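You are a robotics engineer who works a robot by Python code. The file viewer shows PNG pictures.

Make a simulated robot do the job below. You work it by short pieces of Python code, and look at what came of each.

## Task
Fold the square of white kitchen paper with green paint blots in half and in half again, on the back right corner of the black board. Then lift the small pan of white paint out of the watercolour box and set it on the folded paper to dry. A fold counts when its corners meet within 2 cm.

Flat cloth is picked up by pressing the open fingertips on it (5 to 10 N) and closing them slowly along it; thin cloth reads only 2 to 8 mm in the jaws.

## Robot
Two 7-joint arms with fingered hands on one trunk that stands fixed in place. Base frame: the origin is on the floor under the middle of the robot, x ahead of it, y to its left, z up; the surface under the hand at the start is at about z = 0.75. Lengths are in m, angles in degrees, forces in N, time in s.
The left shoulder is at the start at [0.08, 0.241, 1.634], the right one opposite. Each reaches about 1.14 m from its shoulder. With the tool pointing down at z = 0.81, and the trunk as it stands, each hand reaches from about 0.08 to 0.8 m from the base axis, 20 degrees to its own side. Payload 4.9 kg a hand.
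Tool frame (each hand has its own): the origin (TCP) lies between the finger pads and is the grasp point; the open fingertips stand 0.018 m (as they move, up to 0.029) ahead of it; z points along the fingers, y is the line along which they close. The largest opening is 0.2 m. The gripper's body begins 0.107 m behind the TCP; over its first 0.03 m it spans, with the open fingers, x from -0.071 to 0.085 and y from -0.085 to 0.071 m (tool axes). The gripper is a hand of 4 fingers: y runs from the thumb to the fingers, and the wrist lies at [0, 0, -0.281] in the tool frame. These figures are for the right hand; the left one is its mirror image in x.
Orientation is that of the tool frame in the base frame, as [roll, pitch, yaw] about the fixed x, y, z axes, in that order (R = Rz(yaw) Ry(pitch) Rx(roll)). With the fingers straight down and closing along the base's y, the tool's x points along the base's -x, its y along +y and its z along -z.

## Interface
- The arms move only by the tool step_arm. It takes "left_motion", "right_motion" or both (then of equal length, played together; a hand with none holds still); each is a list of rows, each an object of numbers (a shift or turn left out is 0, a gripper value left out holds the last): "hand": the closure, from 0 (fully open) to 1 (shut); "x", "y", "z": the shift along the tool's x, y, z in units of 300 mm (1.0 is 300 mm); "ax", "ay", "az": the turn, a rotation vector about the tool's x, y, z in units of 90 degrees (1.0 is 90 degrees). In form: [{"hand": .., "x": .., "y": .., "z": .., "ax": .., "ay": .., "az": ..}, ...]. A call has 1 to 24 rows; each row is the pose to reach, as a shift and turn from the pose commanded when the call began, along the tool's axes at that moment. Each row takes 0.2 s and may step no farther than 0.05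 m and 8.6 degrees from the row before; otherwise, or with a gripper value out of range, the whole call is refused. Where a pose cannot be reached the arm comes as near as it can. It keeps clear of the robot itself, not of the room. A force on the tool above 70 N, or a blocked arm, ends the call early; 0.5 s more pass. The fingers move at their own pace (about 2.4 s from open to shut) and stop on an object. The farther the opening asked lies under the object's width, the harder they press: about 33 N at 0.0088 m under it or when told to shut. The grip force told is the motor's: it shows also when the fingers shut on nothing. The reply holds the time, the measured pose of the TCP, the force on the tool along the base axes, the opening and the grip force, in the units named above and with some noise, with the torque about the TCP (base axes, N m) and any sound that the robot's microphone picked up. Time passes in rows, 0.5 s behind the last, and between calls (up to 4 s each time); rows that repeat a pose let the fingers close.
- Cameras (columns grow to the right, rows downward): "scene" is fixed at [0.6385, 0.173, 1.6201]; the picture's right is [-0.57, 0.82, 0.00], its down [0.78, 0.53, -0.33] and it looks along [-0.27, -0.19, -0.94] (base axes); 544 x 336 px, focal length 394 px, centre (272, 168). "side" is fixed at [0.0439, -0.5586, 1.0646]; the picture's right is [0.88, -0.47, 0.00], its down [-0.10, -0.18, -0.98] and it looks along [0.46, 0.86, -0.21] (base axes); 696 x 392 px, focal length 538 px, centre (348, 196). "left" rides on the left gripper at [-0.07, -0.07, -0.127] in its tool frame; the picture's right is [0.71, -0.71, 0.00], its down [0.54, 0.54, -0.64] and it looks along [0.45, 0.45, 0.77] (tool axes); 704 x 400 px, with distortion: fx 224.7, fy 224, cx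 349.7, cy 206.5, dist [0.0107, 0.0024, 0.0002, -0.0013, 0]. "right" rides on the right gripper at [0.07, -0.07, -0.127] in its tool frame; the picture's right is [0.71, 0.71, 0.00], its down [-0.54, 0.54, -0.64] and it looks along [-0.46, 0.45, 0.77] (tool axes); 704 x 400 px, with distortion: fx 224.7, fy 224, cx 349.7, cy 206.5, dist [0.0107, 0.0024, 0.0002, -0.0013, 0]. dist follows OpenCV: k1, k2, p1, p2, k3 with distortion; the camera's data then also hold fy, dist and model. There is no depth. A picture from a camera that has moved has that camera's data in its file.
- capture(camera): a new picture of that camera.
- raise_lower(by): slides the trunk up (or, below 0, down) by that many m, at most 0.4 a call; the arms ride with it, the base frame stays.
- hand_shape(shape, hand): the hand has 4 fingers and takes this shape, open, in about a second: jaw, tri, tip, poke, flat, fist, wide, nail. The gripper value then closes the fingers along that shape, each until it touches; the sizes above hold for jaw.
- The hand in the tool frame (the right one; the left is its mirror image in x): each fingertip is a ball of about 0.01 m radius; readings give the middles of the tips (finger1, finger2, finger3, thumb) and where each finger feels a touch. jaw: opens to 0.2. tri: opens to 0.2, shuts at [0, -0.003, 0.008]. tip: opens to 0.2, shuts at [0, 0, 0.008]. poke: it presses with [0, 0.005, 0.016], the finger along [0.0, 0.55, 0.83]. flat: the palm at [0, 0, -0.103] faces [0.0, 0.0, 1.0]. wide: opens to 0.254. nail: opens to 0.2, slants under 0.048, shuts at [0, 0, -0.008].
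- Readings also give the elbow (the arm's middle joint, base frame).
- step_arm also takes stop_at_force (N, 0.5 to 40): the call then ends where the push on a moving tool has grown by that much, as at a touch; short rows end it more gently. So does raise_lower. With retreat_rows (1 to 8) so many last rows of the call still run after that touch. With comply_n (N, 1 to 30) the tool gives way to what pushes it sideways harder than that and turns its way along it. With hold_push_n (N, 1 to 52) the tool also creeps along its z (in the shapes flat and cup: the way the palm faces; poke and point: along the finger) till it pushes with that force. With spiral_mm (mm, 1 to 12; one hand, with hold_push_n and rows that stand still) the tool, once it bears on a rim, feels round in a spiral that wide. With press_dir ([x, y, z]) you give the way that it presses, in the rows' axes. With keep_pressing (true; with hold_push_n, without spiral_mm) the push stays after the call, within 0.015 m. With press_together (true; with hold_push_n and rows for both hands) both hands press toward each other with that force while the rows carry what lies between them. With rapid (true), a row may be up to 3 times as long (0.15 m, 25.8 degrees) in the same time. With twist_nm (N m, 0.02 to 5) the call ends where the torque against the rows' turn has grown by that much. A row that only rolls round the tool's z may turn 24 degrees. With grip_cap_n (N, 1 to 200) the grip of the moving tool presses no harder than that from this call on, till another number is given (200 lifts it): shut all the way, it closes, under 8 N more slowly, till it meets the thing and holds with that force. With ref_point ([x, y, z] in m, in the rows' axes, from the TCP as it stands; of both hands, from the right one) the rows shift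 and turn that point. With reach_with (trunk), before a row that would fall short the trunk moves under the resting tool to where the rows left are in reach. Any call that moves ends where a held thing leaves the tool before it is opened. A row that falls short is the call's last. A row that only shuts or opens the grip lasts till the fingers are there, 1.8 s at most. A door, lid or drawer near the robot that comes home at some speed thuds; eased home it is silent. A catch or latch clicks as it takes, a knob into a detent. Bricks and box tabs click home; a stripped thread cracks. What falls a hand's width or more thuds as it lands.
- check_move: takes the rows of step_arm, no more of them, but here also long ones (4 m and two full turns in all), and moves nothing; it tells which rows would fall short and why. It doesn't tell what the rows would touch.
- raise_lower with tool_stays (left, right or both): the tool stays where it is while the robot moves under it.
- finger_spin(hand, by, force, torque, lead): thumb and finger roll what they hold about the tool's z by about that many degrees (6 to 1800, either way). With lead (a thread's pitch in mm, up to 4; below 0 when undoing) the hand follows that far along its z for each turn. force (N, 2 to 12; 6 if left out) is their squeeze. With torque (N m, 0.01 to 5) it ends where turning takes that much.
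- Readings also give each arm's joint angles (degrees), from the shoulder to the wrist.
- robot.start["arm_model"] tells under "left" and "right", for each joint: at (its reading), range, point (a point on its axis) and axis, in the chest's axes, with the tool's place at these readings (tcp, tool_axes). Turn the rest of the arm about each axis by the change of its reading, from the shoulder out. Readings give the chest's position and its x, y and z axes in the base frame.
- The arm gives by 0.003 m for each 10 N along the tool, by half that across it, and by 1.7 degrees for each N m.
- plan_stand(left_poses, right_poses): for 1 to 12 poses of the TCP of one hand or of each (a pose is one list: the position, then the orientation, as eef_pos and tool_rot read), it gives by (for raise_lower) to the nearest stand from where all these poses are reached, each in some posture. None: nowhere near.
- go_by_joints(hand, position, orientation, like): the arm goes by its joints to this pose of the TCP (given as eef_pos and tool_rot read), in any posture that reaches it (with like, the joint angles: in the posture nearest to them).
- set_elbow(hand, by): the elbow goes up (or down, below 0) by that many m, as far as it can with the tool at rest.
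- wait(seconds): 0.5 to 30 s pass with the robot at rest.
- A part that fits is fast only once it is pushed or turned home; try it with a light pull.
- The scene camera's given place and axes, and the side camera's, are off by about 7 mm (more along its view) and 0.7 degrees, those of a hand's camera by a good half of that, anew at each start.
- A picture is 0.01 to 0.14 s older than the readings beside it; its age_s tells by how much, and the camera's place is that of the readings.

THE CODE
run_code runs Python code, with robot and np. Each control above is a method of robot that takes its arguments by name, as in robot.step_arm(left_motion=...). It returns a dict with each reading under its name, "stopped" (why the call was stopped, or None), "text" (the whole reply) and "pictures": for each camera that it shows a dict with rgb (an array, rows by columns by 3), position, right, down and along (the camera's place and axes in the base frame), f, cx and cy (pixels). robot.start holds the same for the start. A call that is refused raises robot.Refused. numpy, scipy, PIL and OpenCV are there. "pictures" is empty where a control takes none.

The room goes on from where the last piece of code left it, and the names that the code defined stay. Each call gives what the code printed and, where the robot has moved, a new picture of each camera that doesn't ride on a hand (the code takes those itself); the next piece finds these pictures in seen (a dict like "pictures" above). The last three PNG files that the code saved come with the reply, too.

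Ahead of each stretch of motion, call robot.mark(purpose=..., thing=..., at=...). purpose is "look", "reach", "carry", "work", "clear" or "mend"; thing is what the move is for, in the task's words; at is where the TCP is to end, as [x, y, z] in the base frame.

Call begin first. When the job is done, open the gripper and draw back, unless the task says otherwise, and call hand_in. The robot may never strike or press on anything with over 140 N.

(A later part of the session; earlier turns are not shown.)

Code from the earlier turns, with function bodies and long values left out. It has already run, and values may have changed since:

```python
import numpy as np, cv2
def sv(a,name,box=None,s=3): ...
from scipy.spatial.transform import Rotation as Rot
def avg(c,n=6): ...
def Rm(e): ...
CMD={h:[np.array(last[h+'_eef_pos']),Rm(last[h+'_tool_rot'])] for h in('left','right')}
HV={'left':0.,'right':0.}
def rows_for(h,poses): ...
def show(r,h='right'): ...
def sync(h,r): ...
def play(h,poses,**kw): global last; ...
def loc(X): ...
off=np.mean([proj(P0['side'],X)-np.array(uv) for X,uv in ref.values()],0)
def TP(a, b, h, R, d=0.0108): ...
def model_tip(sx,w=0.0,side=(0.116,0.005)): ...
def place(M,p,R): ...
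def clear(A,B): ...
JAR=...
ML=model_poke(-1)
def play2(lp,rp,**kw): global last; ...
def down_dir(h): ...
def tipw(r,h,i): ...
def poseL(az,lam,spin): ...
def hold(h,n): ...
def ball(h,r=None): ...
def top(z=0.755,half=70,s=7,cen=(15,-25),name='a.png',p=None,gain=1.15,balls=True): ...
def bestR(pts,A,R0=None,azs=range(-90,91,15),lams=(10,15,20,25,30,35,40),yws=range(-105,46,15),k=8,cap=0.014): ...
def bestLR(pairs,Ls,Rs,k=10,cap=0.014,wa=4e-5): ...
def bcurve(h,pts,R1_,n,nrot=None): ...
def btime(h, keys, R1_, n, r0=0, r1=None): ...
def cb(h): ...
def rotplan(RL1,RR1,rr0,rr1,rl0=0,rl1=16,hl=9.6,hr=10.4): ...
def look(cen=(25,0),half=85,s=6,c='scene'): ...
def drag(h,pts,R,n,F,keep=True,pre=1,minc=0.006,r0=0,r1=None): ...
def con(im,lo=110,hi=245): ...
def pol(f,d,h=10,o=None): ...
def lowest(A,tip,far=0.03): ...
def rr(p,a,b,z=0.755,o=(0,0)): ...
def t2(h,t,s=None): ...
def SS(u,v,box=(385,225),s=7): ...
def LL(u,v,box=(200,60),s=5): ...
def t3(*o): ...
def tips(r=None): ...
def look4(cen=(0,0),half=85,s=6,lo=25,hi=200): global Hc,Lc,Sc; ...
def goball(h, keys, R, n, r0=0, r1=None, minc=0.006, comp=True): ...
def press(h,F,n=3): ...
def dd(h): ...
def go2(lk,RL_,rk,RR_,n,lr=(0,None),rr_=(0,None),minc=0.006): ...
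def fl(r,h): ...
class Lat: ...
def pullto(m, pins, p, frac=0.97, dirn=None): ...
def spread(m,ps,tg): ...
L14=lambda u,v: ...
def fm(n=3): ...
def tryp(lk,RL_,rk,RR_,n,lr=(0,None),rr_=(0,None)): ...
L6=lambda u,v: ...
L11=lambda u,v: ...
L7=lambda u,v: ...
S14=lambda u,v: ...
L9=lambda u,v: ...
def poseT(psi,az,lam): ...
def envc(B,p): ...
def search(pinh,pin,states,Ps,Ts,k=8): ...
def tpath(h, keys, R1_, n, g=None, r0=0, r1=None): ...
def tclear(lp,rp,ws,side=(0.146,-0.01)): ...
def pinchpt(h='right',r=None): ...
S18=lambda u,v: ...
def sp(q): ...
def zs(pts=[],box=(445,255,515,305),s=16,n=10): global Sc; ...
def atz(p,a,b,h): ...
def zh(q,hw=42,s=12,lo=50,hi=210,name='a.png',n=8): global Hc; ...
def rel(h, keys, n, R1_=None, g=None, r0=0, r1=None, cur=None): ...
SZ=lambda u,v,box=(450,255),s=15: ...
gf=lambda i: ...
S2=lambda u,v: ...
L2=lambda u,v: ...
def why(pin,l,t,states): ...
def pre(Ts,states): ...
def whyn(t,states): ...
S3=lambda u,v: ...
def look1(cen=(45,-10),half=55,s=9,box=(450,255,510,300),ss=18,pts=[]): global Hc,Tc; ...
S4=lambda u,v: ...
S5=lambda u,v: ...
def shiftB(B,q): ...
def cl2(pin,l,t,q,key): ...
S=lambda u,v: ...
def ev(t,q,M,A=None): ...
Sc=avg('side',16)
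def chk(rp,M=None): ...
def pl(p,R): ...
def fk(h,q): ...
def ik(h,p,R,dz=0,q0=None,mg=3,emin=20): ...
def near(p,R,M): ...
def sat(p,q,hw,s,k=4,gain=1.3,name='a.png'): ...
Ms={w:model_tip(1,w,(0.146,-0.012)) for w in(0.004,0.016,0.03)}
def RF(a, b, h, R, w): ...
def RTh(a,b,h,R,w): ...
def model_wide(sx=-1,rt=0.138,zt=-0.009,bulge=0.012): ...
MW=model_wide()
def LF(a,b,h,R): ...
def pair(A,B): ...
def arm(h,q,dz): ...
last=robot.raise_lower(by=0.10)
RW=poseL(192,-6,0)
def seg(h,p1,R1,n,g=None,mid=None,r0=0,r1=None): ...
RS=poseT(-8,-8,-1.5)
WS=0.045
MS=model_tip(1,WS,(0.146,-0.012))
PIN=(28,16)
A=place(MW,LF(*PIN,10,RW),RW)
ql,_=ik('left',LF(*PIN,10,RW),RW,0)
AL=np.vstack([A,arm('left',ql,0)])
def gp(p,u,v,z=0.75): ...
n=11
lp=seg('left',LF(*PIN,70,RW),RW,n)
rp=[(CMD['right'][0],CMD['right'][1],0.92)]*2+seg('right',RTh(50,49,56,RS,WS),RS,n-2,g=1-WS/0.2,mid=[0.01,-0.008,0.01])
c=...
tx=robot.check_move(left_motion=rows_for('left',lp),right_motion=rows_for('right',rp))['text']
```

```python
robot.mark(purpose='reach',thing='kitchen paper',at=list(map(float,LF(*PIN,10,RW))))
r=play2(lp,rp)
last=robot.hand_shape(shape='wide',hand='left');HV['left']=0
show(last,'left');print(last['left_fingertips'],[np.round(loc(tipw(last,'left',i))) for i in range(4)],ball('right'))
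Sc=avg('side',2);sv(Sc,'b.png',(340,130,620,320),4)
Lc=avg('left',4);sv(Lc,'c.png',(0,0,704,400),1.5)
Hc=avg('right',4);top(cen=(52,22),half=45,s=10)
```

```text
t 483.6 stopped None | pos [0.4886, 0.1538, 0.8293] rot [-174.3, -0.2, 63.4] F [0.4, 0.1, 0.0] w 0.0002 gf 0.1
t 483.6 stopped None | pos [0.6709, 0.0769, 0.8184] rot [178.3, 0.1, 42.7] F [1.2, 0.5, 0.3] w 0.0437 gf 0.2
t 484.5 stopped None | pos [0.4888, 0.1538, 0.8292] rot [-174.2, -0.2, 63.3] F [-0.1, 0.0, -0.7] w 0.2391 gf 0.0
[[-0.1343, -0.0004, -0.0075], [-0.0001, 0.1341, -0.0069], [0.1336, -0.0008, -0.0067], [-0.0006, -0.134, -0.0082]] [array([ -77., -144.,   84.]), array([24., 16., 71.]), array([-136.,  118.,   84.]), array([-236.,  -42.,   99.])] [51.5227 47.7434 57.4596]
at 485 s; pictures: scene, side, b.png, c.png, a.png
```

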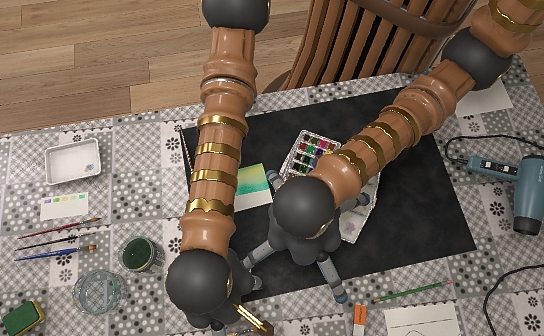

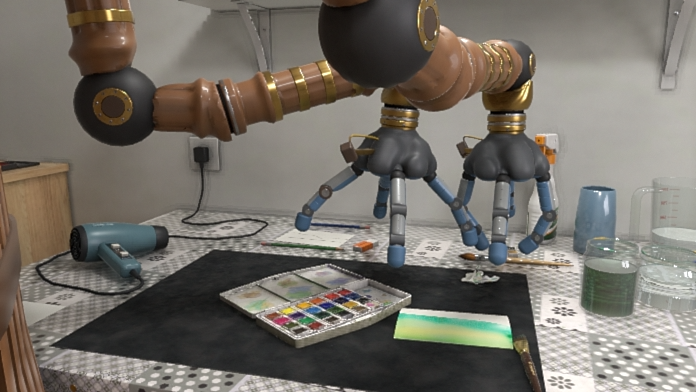

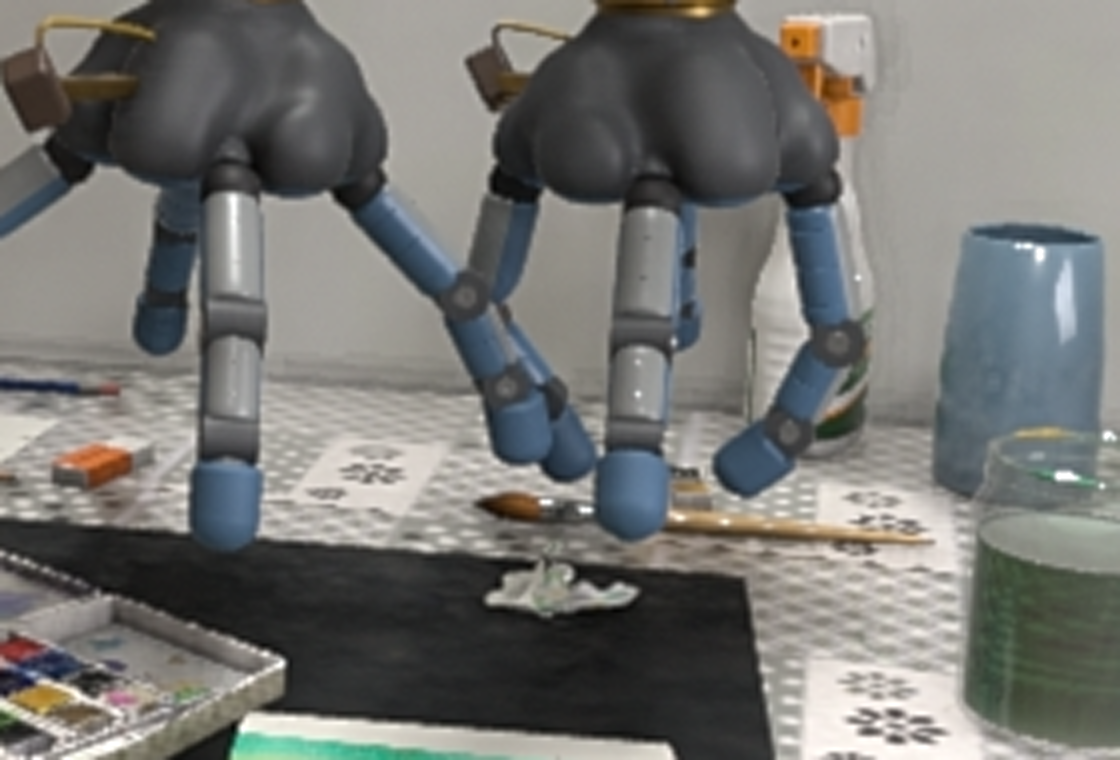

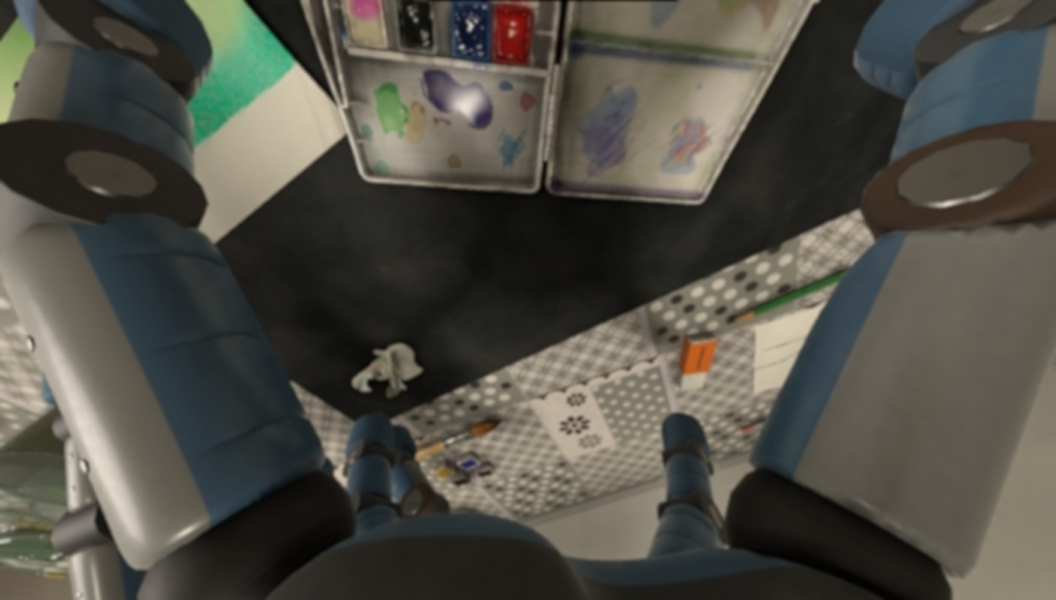

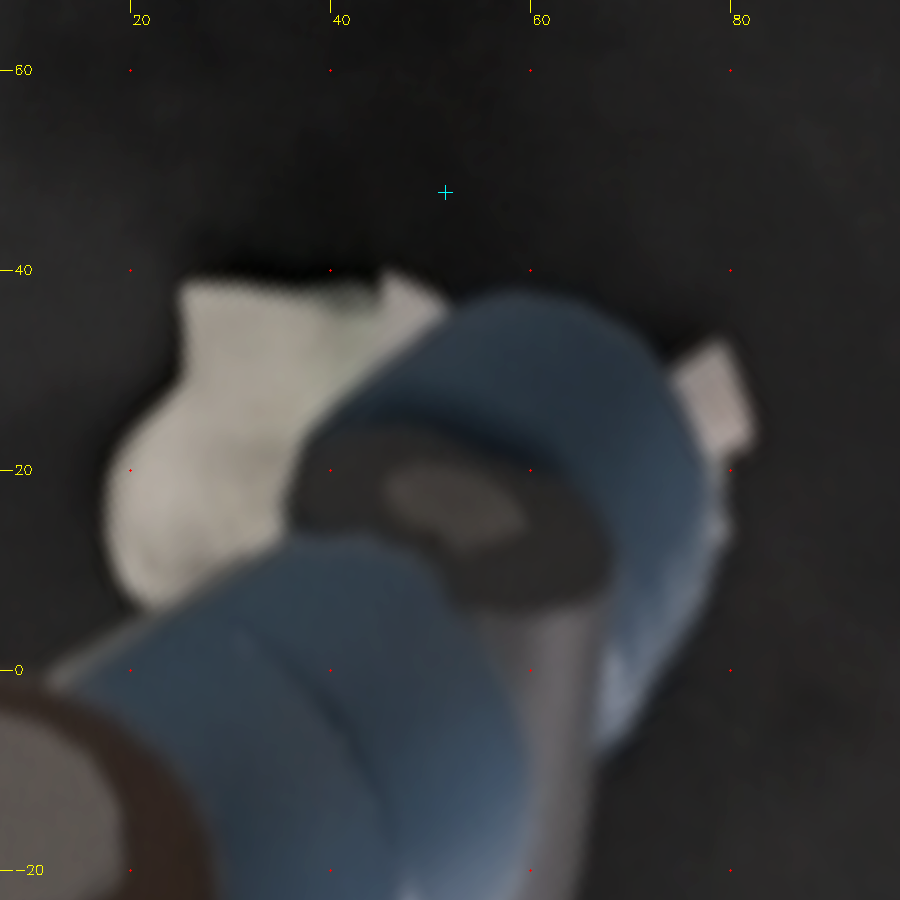

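```python
LP1=Lc
def ltip(): return np.round(loc(tipw(last,'left',1)),1)
def rtips(): return np.round(loc(tipw(last,'right',3)),1),np.round(loc(tipw(last,'right',1)),1)
MW=model_wide(rt=0.134,zt=-0.007,bulge=0.008)
n=7
lp=rel('left',[(3,(25.5,15,42)),(n,(26,15,14.5))],n,cur=ltip())
rp=rel('right',[(3,(42,51,46)),(n,(33,51,22))],n,cur=rtips()[0],g=1-WS/0.2)
print([round(clear(place(MW,a[0],a[1]),place(MS,b[0],b[1]))*1000) for a,b in zip(lp,rp)])
tx=robot.check_move(left_motion=rows_for('left',lp),right_motion=rows_for('right',rp))['text'];print(tx[:160])
if tx.startswith('every'):
    r=play2(lp,rp);print(ltip(),rtips())
    r=play('left',hold('left',5),hold_push_n=4,press_dir=down_dir('left'),keep_pressing=True)
    print(ltip(),rtips(),last['left_fingertips'],last['left_torque'])
    Hc=avg('right',4);top(cen=(52,25),half=45,s=10)
    Lc=avg('left',6);sat(Lc,(48,24,8),32,16,k=1.5,gain=1.6,name='c.png')
    zs([],box=(455,250,515,295),s=17,n=4)
```

```text
[15, 16, 17, 17, 17, 16, 15]
every row is in reach
left fingertips at the last pose, as now bent (base frame): [[0.427, 0.03, 0.779], [0.611, 0.09, 0.765], [0.551, 0.272, 0.78], [0.369, 0.2
t 486.3 stopped None | pos [0.489, 0.1515, 0.7721] rot [-174.1, -0.1, 63.2] F [0.1, 1.0, -0.6] w 0.2522 gf 0.1
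t 486.3 stopped None | pos [0.6588, 0.0922, 0.7819] rot [178.3, 0.1, 42.7] F [0.2, -0.1, 0.2] w 0.0437 gf 0.0
[28.6 15.3 15.2] (array([32.5, 52. , 21.1]), array([95.5, 42.8, 21.9]))
t 487.6 stopped None | pos [0.4884, 0.152, 0.7654] rot [-174.5, 0.0, 63.1] F [-0.3, 0.2, 1.9] w 0.2533 gf 0.1
[29.9 15.6  9.8] (array([32.5, 51.8, 21.2]), array([95.4, 42.6, 22. ])) [[-0.1378, -0.0006, -0.0088], [0.0001, 0.1388, -0.0097], [0.1371, -0.0004, -0.0091], [-0.0004, -0.1368, -0.0121]] [-0.09, -0.2, 0.01]
at 488 s; pictures: scene, side, a.png, c.png, b.png
```

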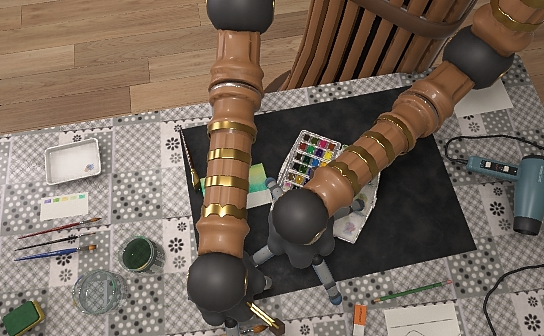

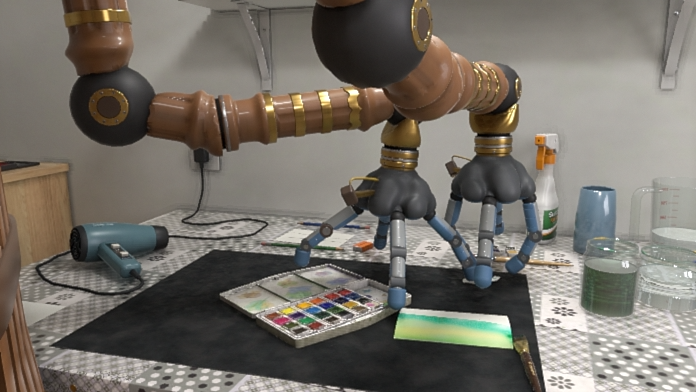

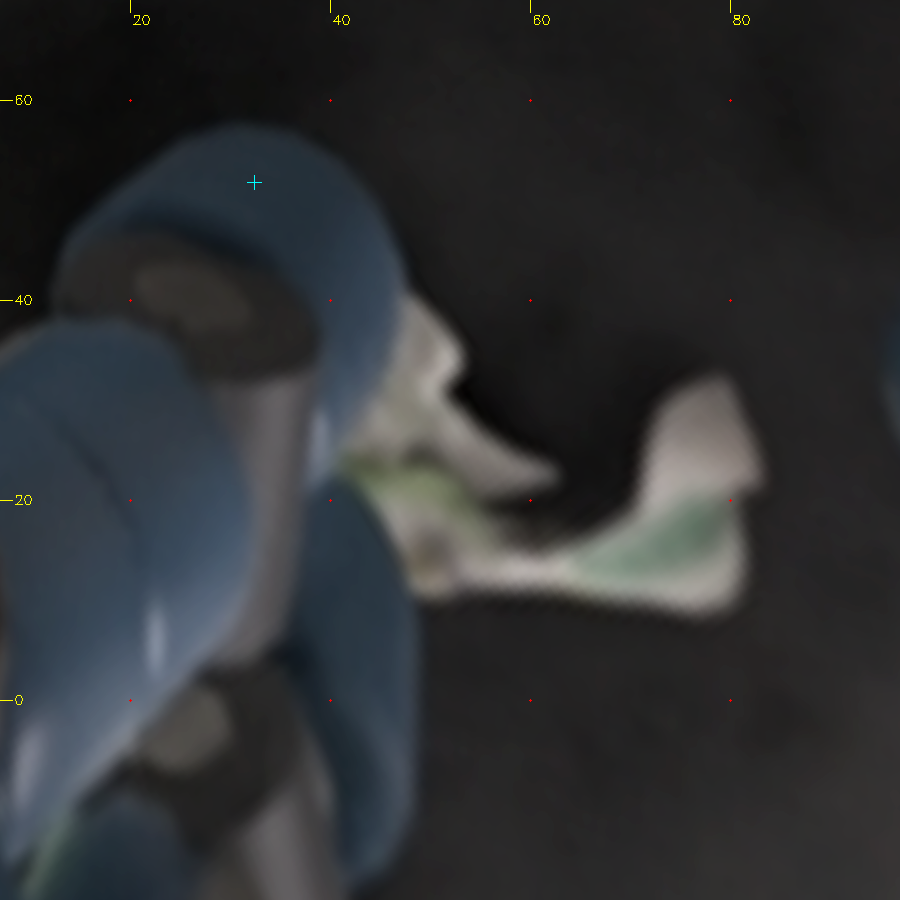

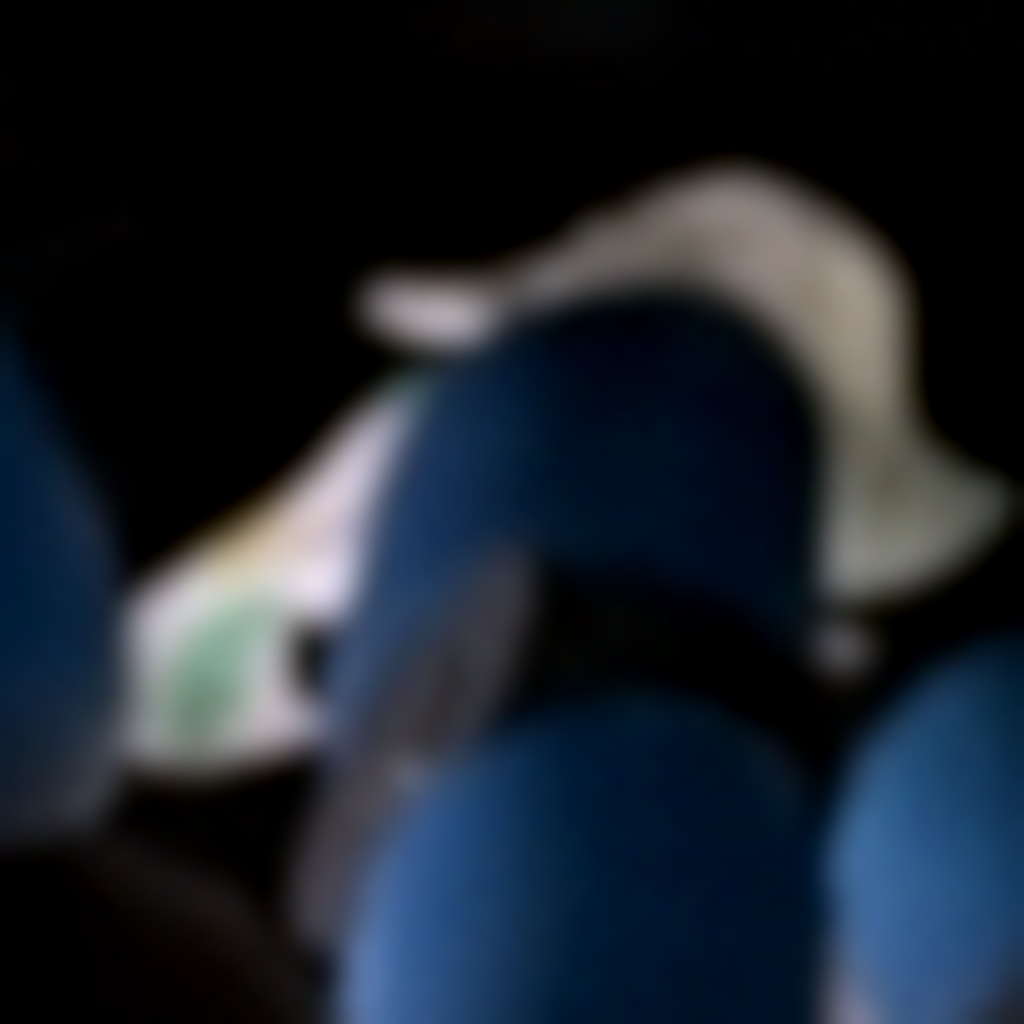

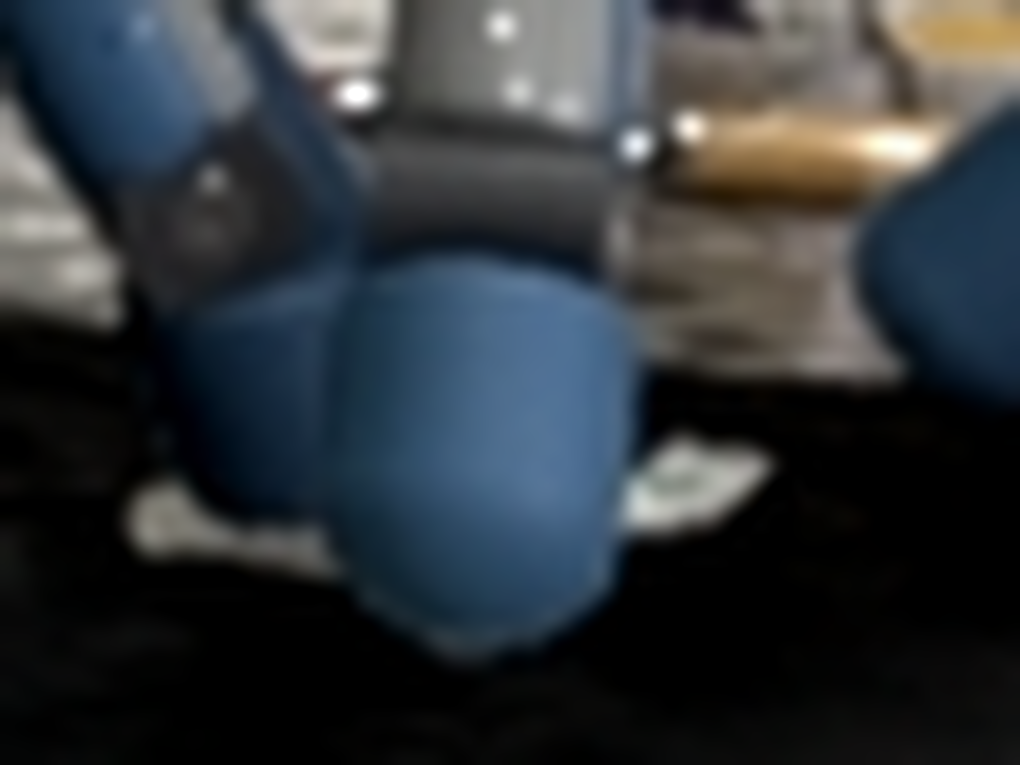

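```python
n=3
rp=rel('right',[(2,(32.5,49.5,13)),(n,(33,48.5,10.8))],n,cur=rtips()[0])
robot.mark(purpose='work',thing='kitchen paper',at=list(map(float,RTh(66,35,10,RS,WS))))
r=play('right',rp);print(rtips(),ltip(),last['left_ft_force'])
h0=rtips()[0][2]
n=10
rp=rel('right',[(3,(42,45,h0)),(6,(53,41,h0)),(n,(67,35,h0))],n,cur=rtips()[0])
A_=place(MW,np.array(last['left_eef_pos']),Rm(last['left_tool_rot']))
print([round(clear(A_,place(MS,b[0],b[1]))*1000) for b in rp])
tx=robot.check_move(right_motion=rows_for('right',rp))['text'];print(tx[:100])
if tx.startswith('every'):
    r=play('right',rp,hold_push_n=1.5,press_dir=down_dir('right'));print(rtips(),ltip(),last['left_ft_force'])
    Hc=avg('right',4);top(cen=(52,25),half=45,s=10)
    Lc=avg('left',6);sat(Lc,(48,24,8),32,16,k=1.5,gain=1.6,name='c.png')
    zs([],box=(455,250,515,295),s=17,n=4)
```

```text
t 488.4 stopped None | pos [0.6572, 0.0881, 0.7725] rot [178.4, 0.1, 42.7] F [0.1, 0.2, 2.3] w 0.0443 gf 0.0
(array([33.9, 47.8, 11.7]), array([96.8, 38.6, 12.5])) [27.8 15.2 10. ] [0.0, -0.4, 3.0]
[11, 10, 10, 9, 9, 8, 8, 9, 9, 10]
every row is in reach
right fingertips at the last pose, as now bent (base frame): [[0.781, 0.158, 0
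t 490.9 stopped None | pos [0.674, 0.0585, 0.7718] rot [178.6, 0.1, 42.8] F [-1.3, 0.5, 2.8] w 0.0443 gf 0.0
(array([65.6, 35.5, 11.1]), array([128.6,  26.4,  11.7])) [31.  16.4  9.7] [0.9, -0.3, 3.3]
at 491 s; pictures: scene, side, a.png, c.png, b.png
```

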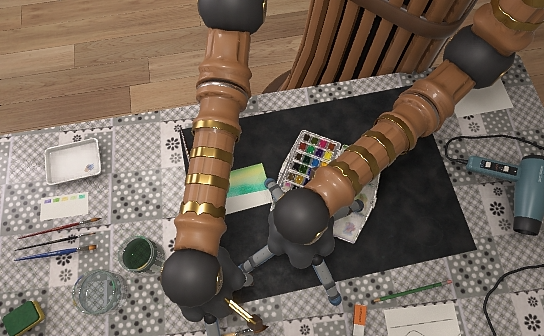

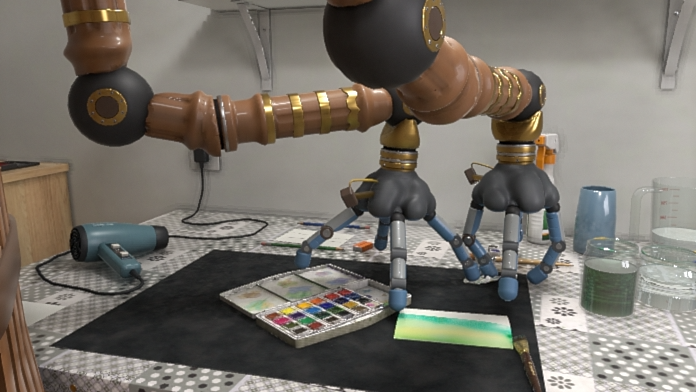

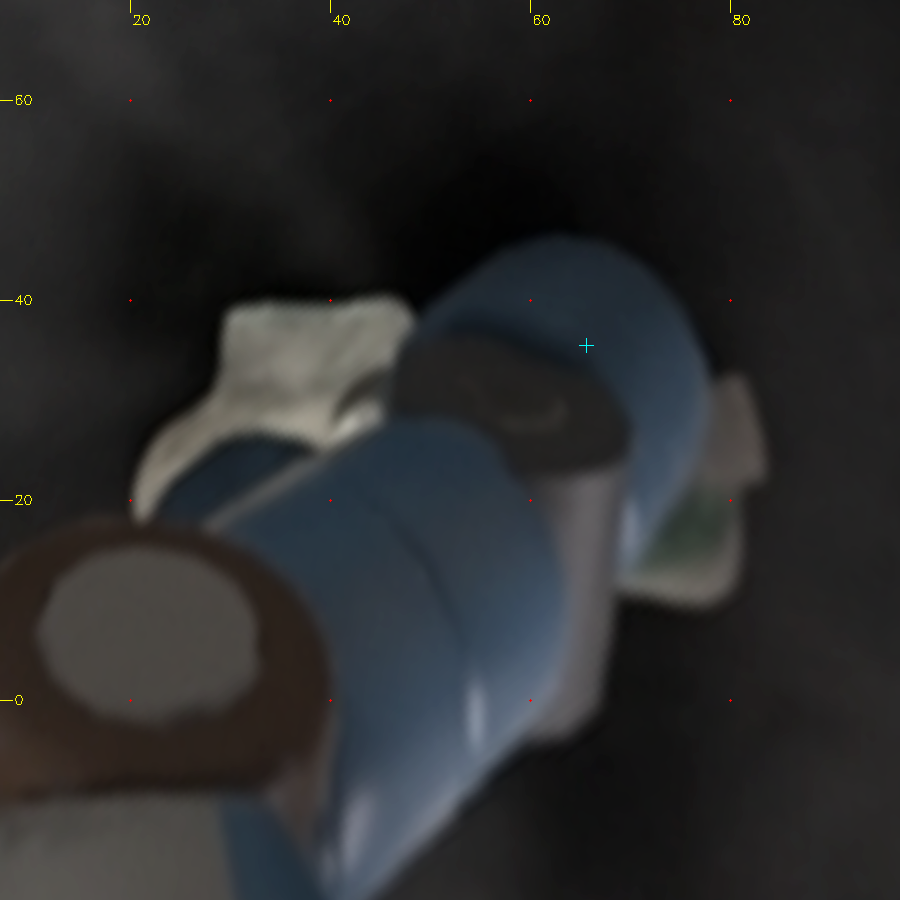

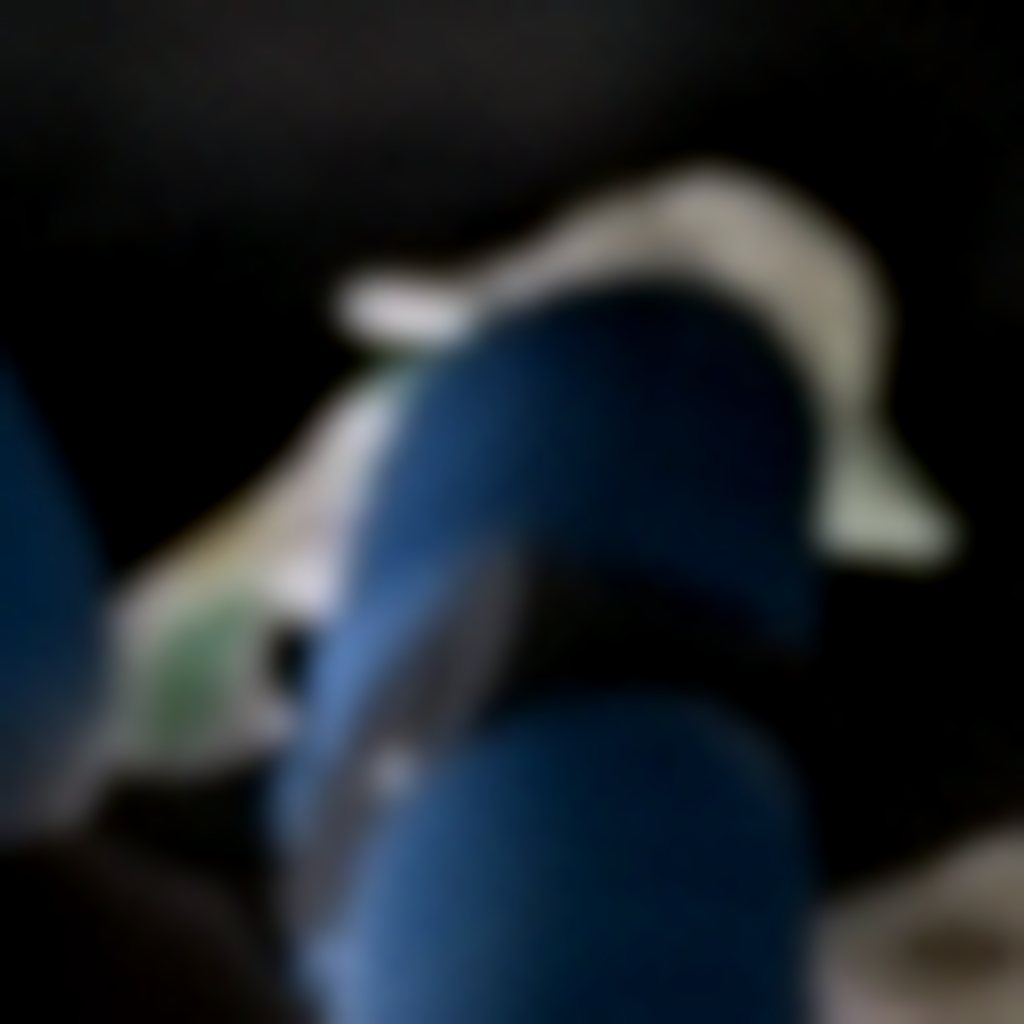

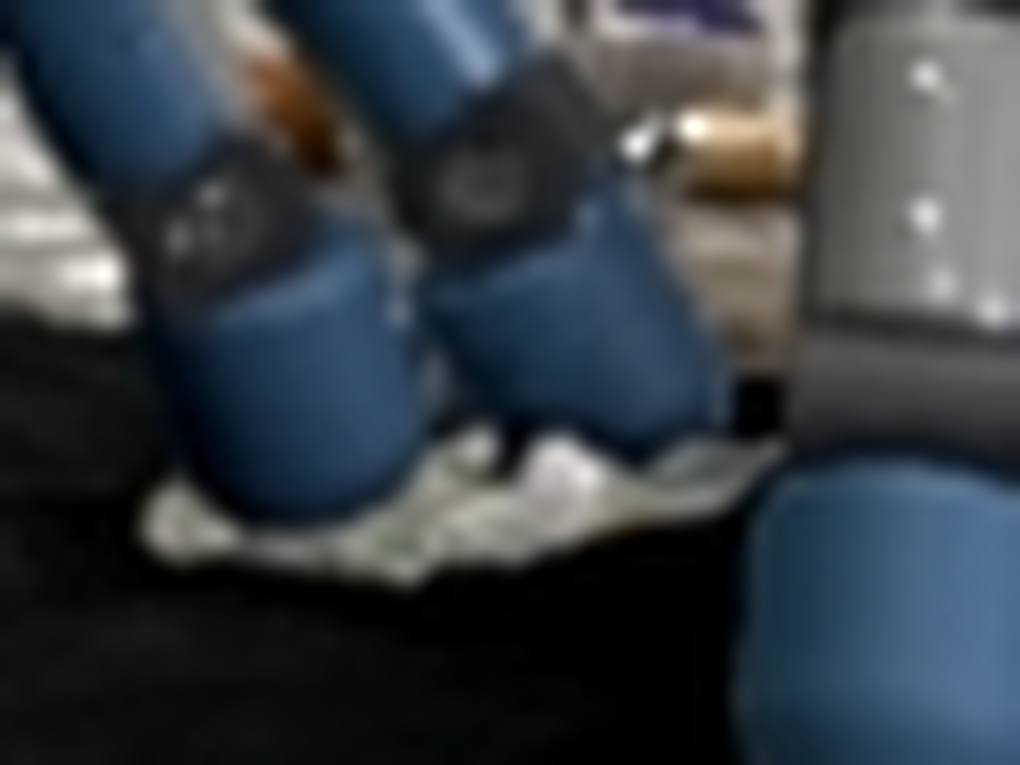

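```python
A_=place(MW,np.array(last['left_eef_pos']),Rm(last['left_tool_rot']))
n=6
rp=rel('right',[(2,(67,35,26)),(n,(84,6,46))],n,cur=rtips()[0],R1_=poseT(-8,-8,3),g=lambda i:0.775+0.135*max(0,i-1)/5)
print([(round(clear(A_,place(model_tip(1,0.2*(1-b[2]),(0.146,-0.012)),b[0],b[1]))*1000),round(clear(place(MS,b[0],b[1]),JAR)*1000)) for b in rp])
tx=robot.check_move(right_motion=rows_for('right',rp))['text'];print(tx[:60])
def see(cen=(52,24),half=42,s=11,pts=[],nn=6):
    global Hc,Lc
    Hc=avg('right',nn);top(cen=cen,half=half,s=s)
    Lc=avg('left',nn);sat(Lc,(cen[0],cen[1],8),32,16,k=1.5,gain=1.6,name='c.png')
    zs(pts,box=(455,250,515,295),s=17,n=nn);print('cam',np.round(loc(np.array(Hc['position']))))
if tx.startswith('every'):
    robot.mark(purpose='clear',thing='kitchen paper',at=list(map(float,rp[-1][0])))
    r=play('right',rp);print(rtips(),ltip());see()
```

```text
[(10, 54), (14, 53), (19, 49), (25, 41), (33, 31), (43, 19)]
every row is in reach
right fingertips at the last pose, as 
t 492.6 stopped None | pos [0.6705, 0.0232, 0.8042] rot [-177.4, -0.4, 42.2] F [1.0, 0.1, 0.1] w 0.0201 gf 4.7
(array([97.3,  4.5, 45. ]), array([134.5,  -1.4,  43.7])) [31.9 15.5  9.5]
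cam [ 64.  77. 181.]
at 493 s; pictures: scene, side, a.png, c.png, b.png
```

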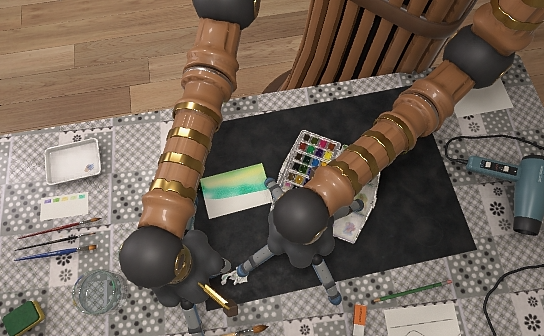

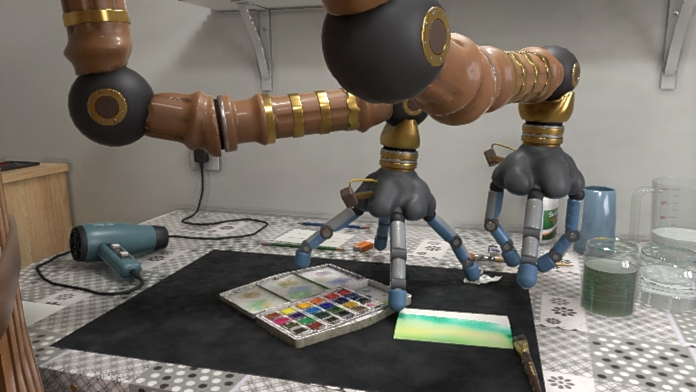

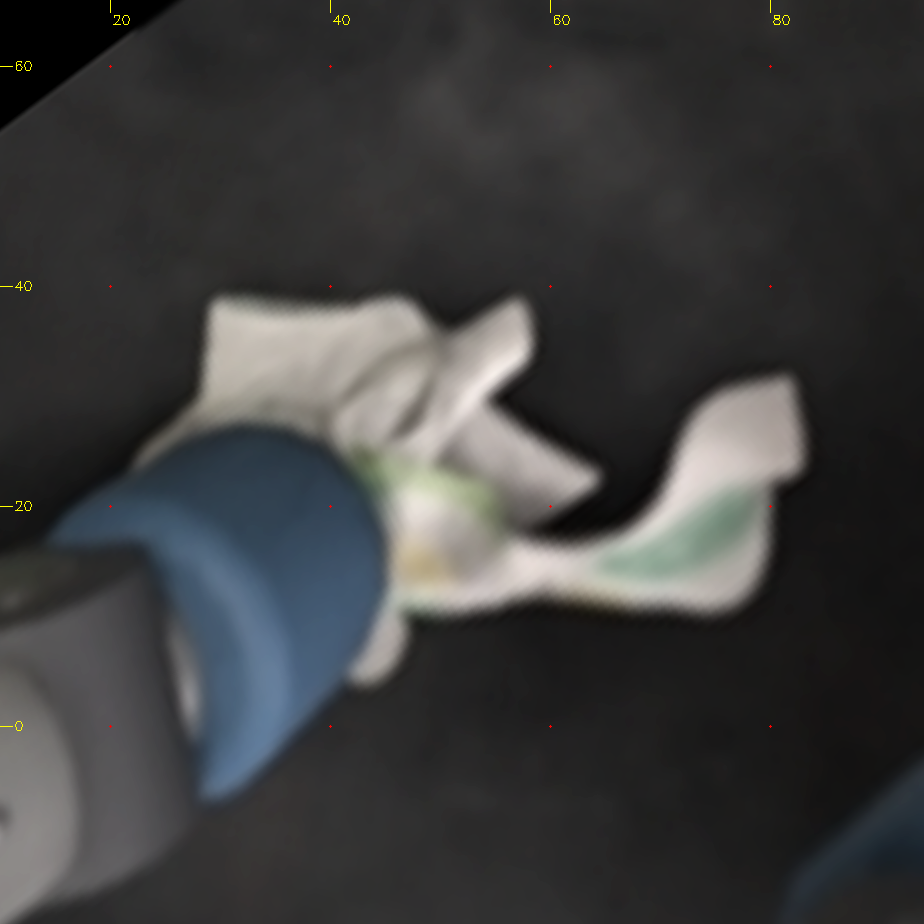

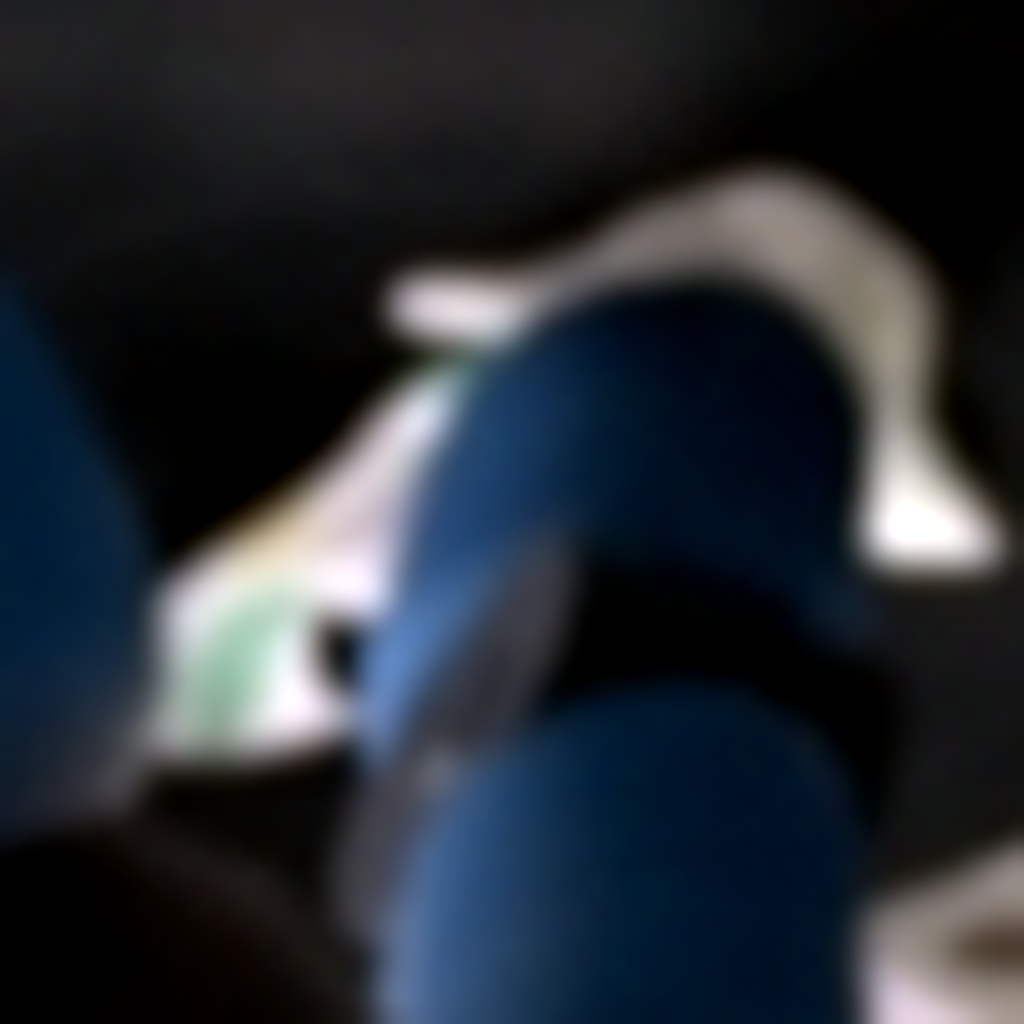

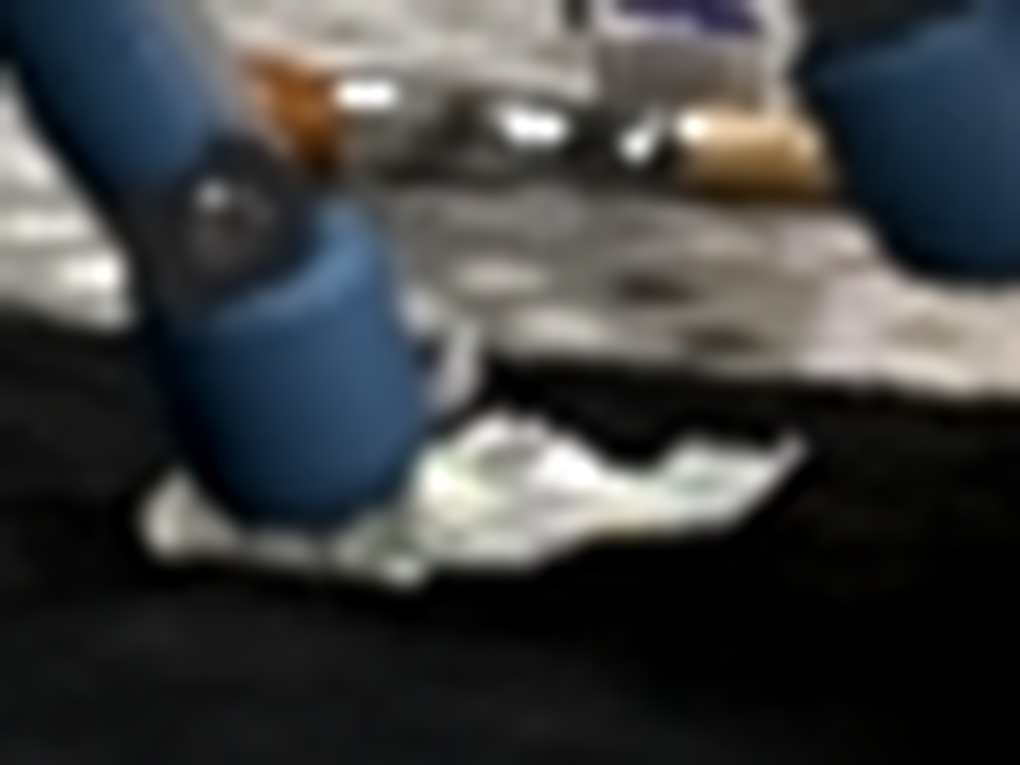

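```python
sync('left',last)
n=6
lp=rel('left',[(2,(29,15,20)),(4,(25,12,20)),(n,(24,11.5,13))],n,cur=ltip())
robot.mark(purpose='work',thing='kitchen paper',at=list(map(float,lp[-1][0])))
r=play('left',lp);print(ltip())
r=play('left',hold('left',5),hold_push_n=5,press_dir=down_dir('left'),keep_pressing=True)
print(ltip(),rtips(),last['right_finger_force']);see()
```

```text
t 494.2 stopped None | pos [0.48, 0.1541, 0.7673] rot [-174.4, 0.0, 63.2] F [0.6, -0.2, 1.3] w 0.2533 gf 0.0
[21.9 11.7 11.2]
t 495.6 stopped None | pos [0.481, 0.1537, 0.766] rot [-175.0, -0.1, 63.1] F [0.4, -0.5, 3.4] w 0.2528 gf 0.0
[21.6 12.1 11.1] (array([97.2,  4.8, 44.9]), array([134.3,  -0.4,  44. ])) 0.0
cam [ 64.  78. 181.]
at 496 s; pictures: scene, side, a.png, c.png, b.png
```

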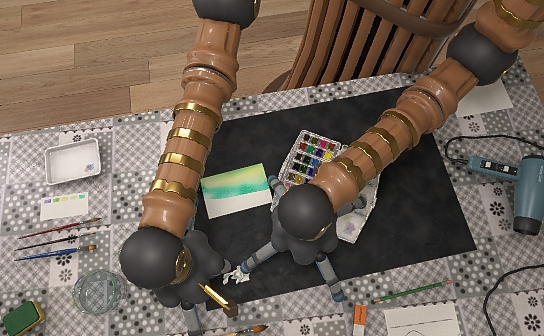

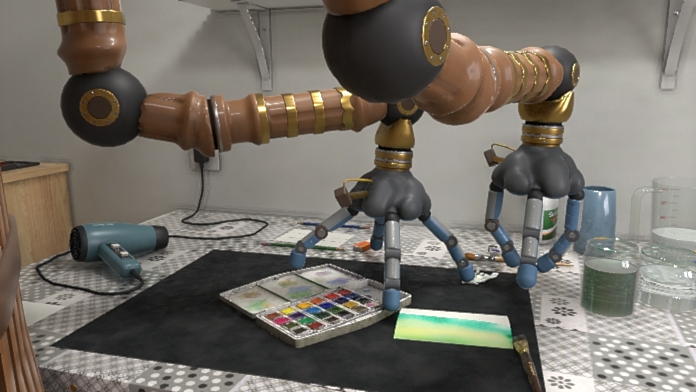

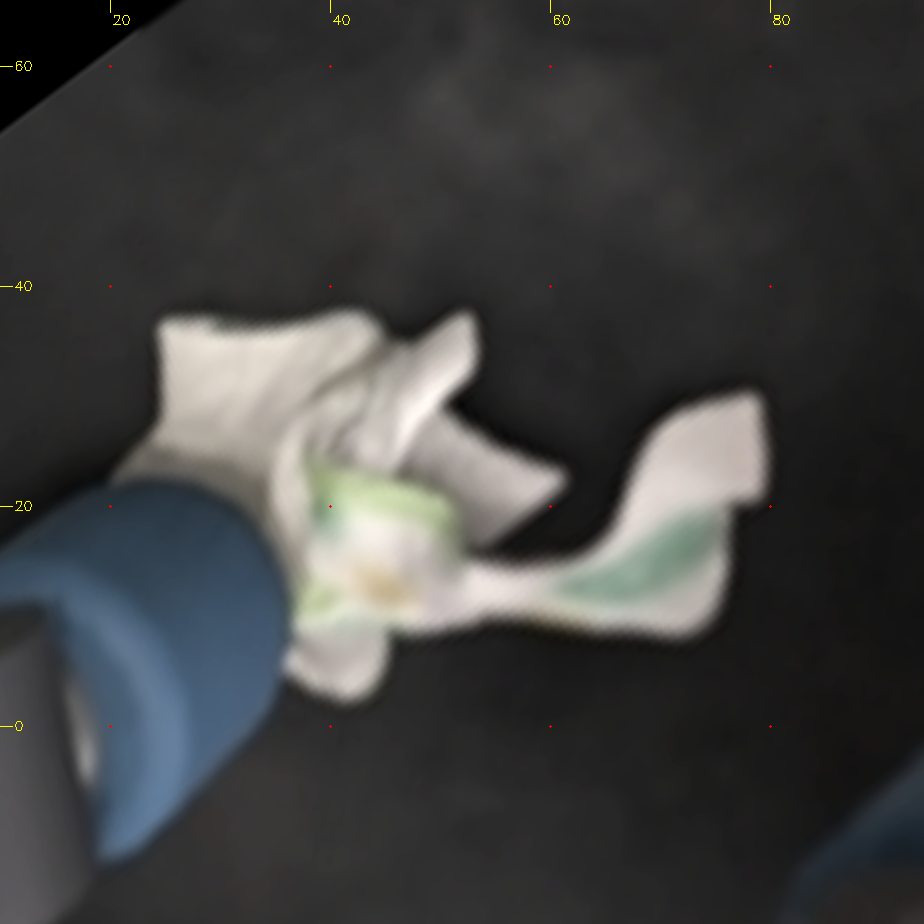

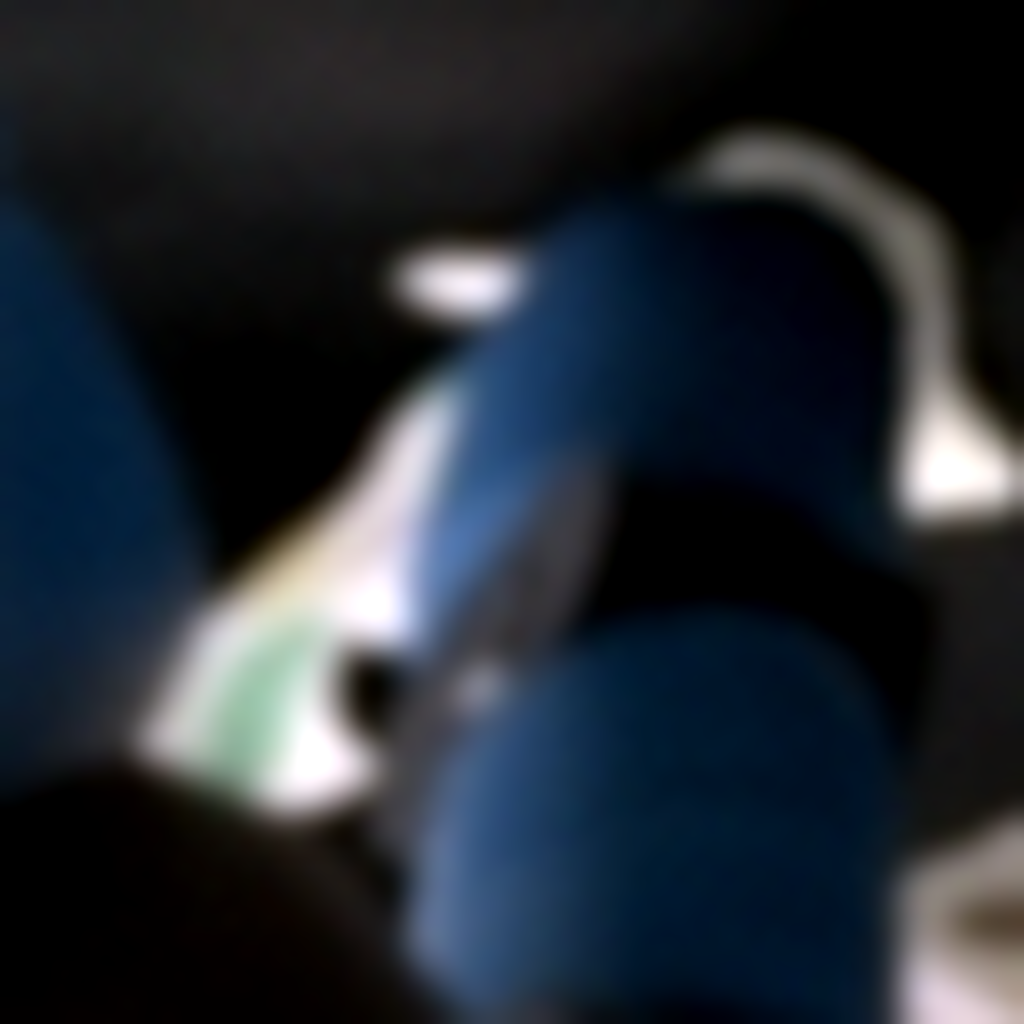

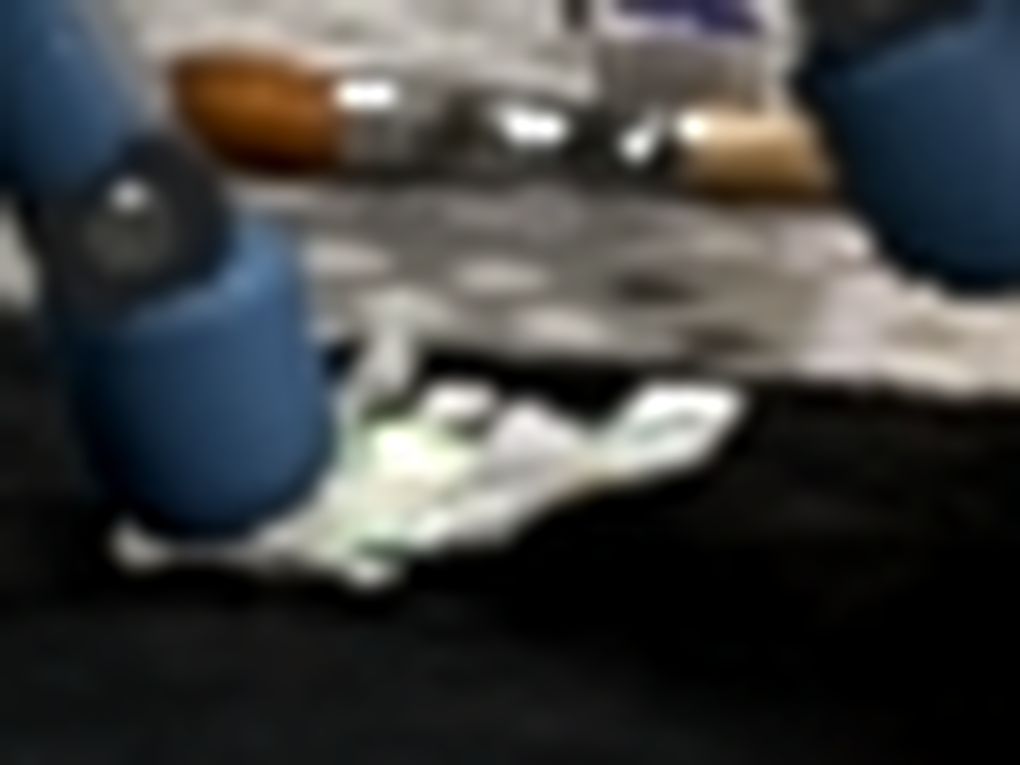

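```python
A_=place(MW,np.array(last['left_eef_pos']),Rm(last['left_tool_rot']))
RP=poseT(-15,-15,10);MO=model_tip(1,0.018,(0.146,-0.012))
n=10
rp=rel('right',[(3,(86,20,48)),(6,(48,34,42)),(8,(41,35,29)),(n,(40.5,35,21))],n,R1_=RP,r1=6,g=0.91)
print([(round(clear(A_,place(MO,b[0],b[1]))*1000),round(clear(place(MO,b[0],b[1]),JAR)*1000)) for b in rp])
tx=robot.check_move(right_motion=rows_for('right',rp))['text'];print(tx[:260])
if tx.startswith('every'):
    robot.mark(purpose='reach',thing='kitchen paper',at=list(map(float,TP(43,35,13,RP))))
    r=play('right',rp);print(rtips(),ltip(),pinchpt());see()
```

```text
[(43, 33), (36, 42), (29, 51), (22, 62), (13, 74), (9, 81), (6, 84), (5, 84), (5, 84), (5, 83)]
every row is in reach
right fingertips at the last pose, as now bent (base frame): [[0.753, 0.179, 0.793], [0.644, 0.081, 0.769], [0.517, 0.01, 0.792], [0.622, 0.112, 0.775]]
t 498.1 stopped None | pos [0.6336, 0.0949, 0.7808] rot [-170.4, 0.1, 35.6] F [0.1, 0.6, 0.6] w 0.0176 gf 0.1
(array([23.1, 38.9, 24. ]), array([59. , 29.5, 18.4])) [23.7 13.8 10. ] [41.1 34.2 21.2]
cam [ 16. 113. 164.]
at 498 s; pictures: scene, side, a.png, c.png, b.png
```

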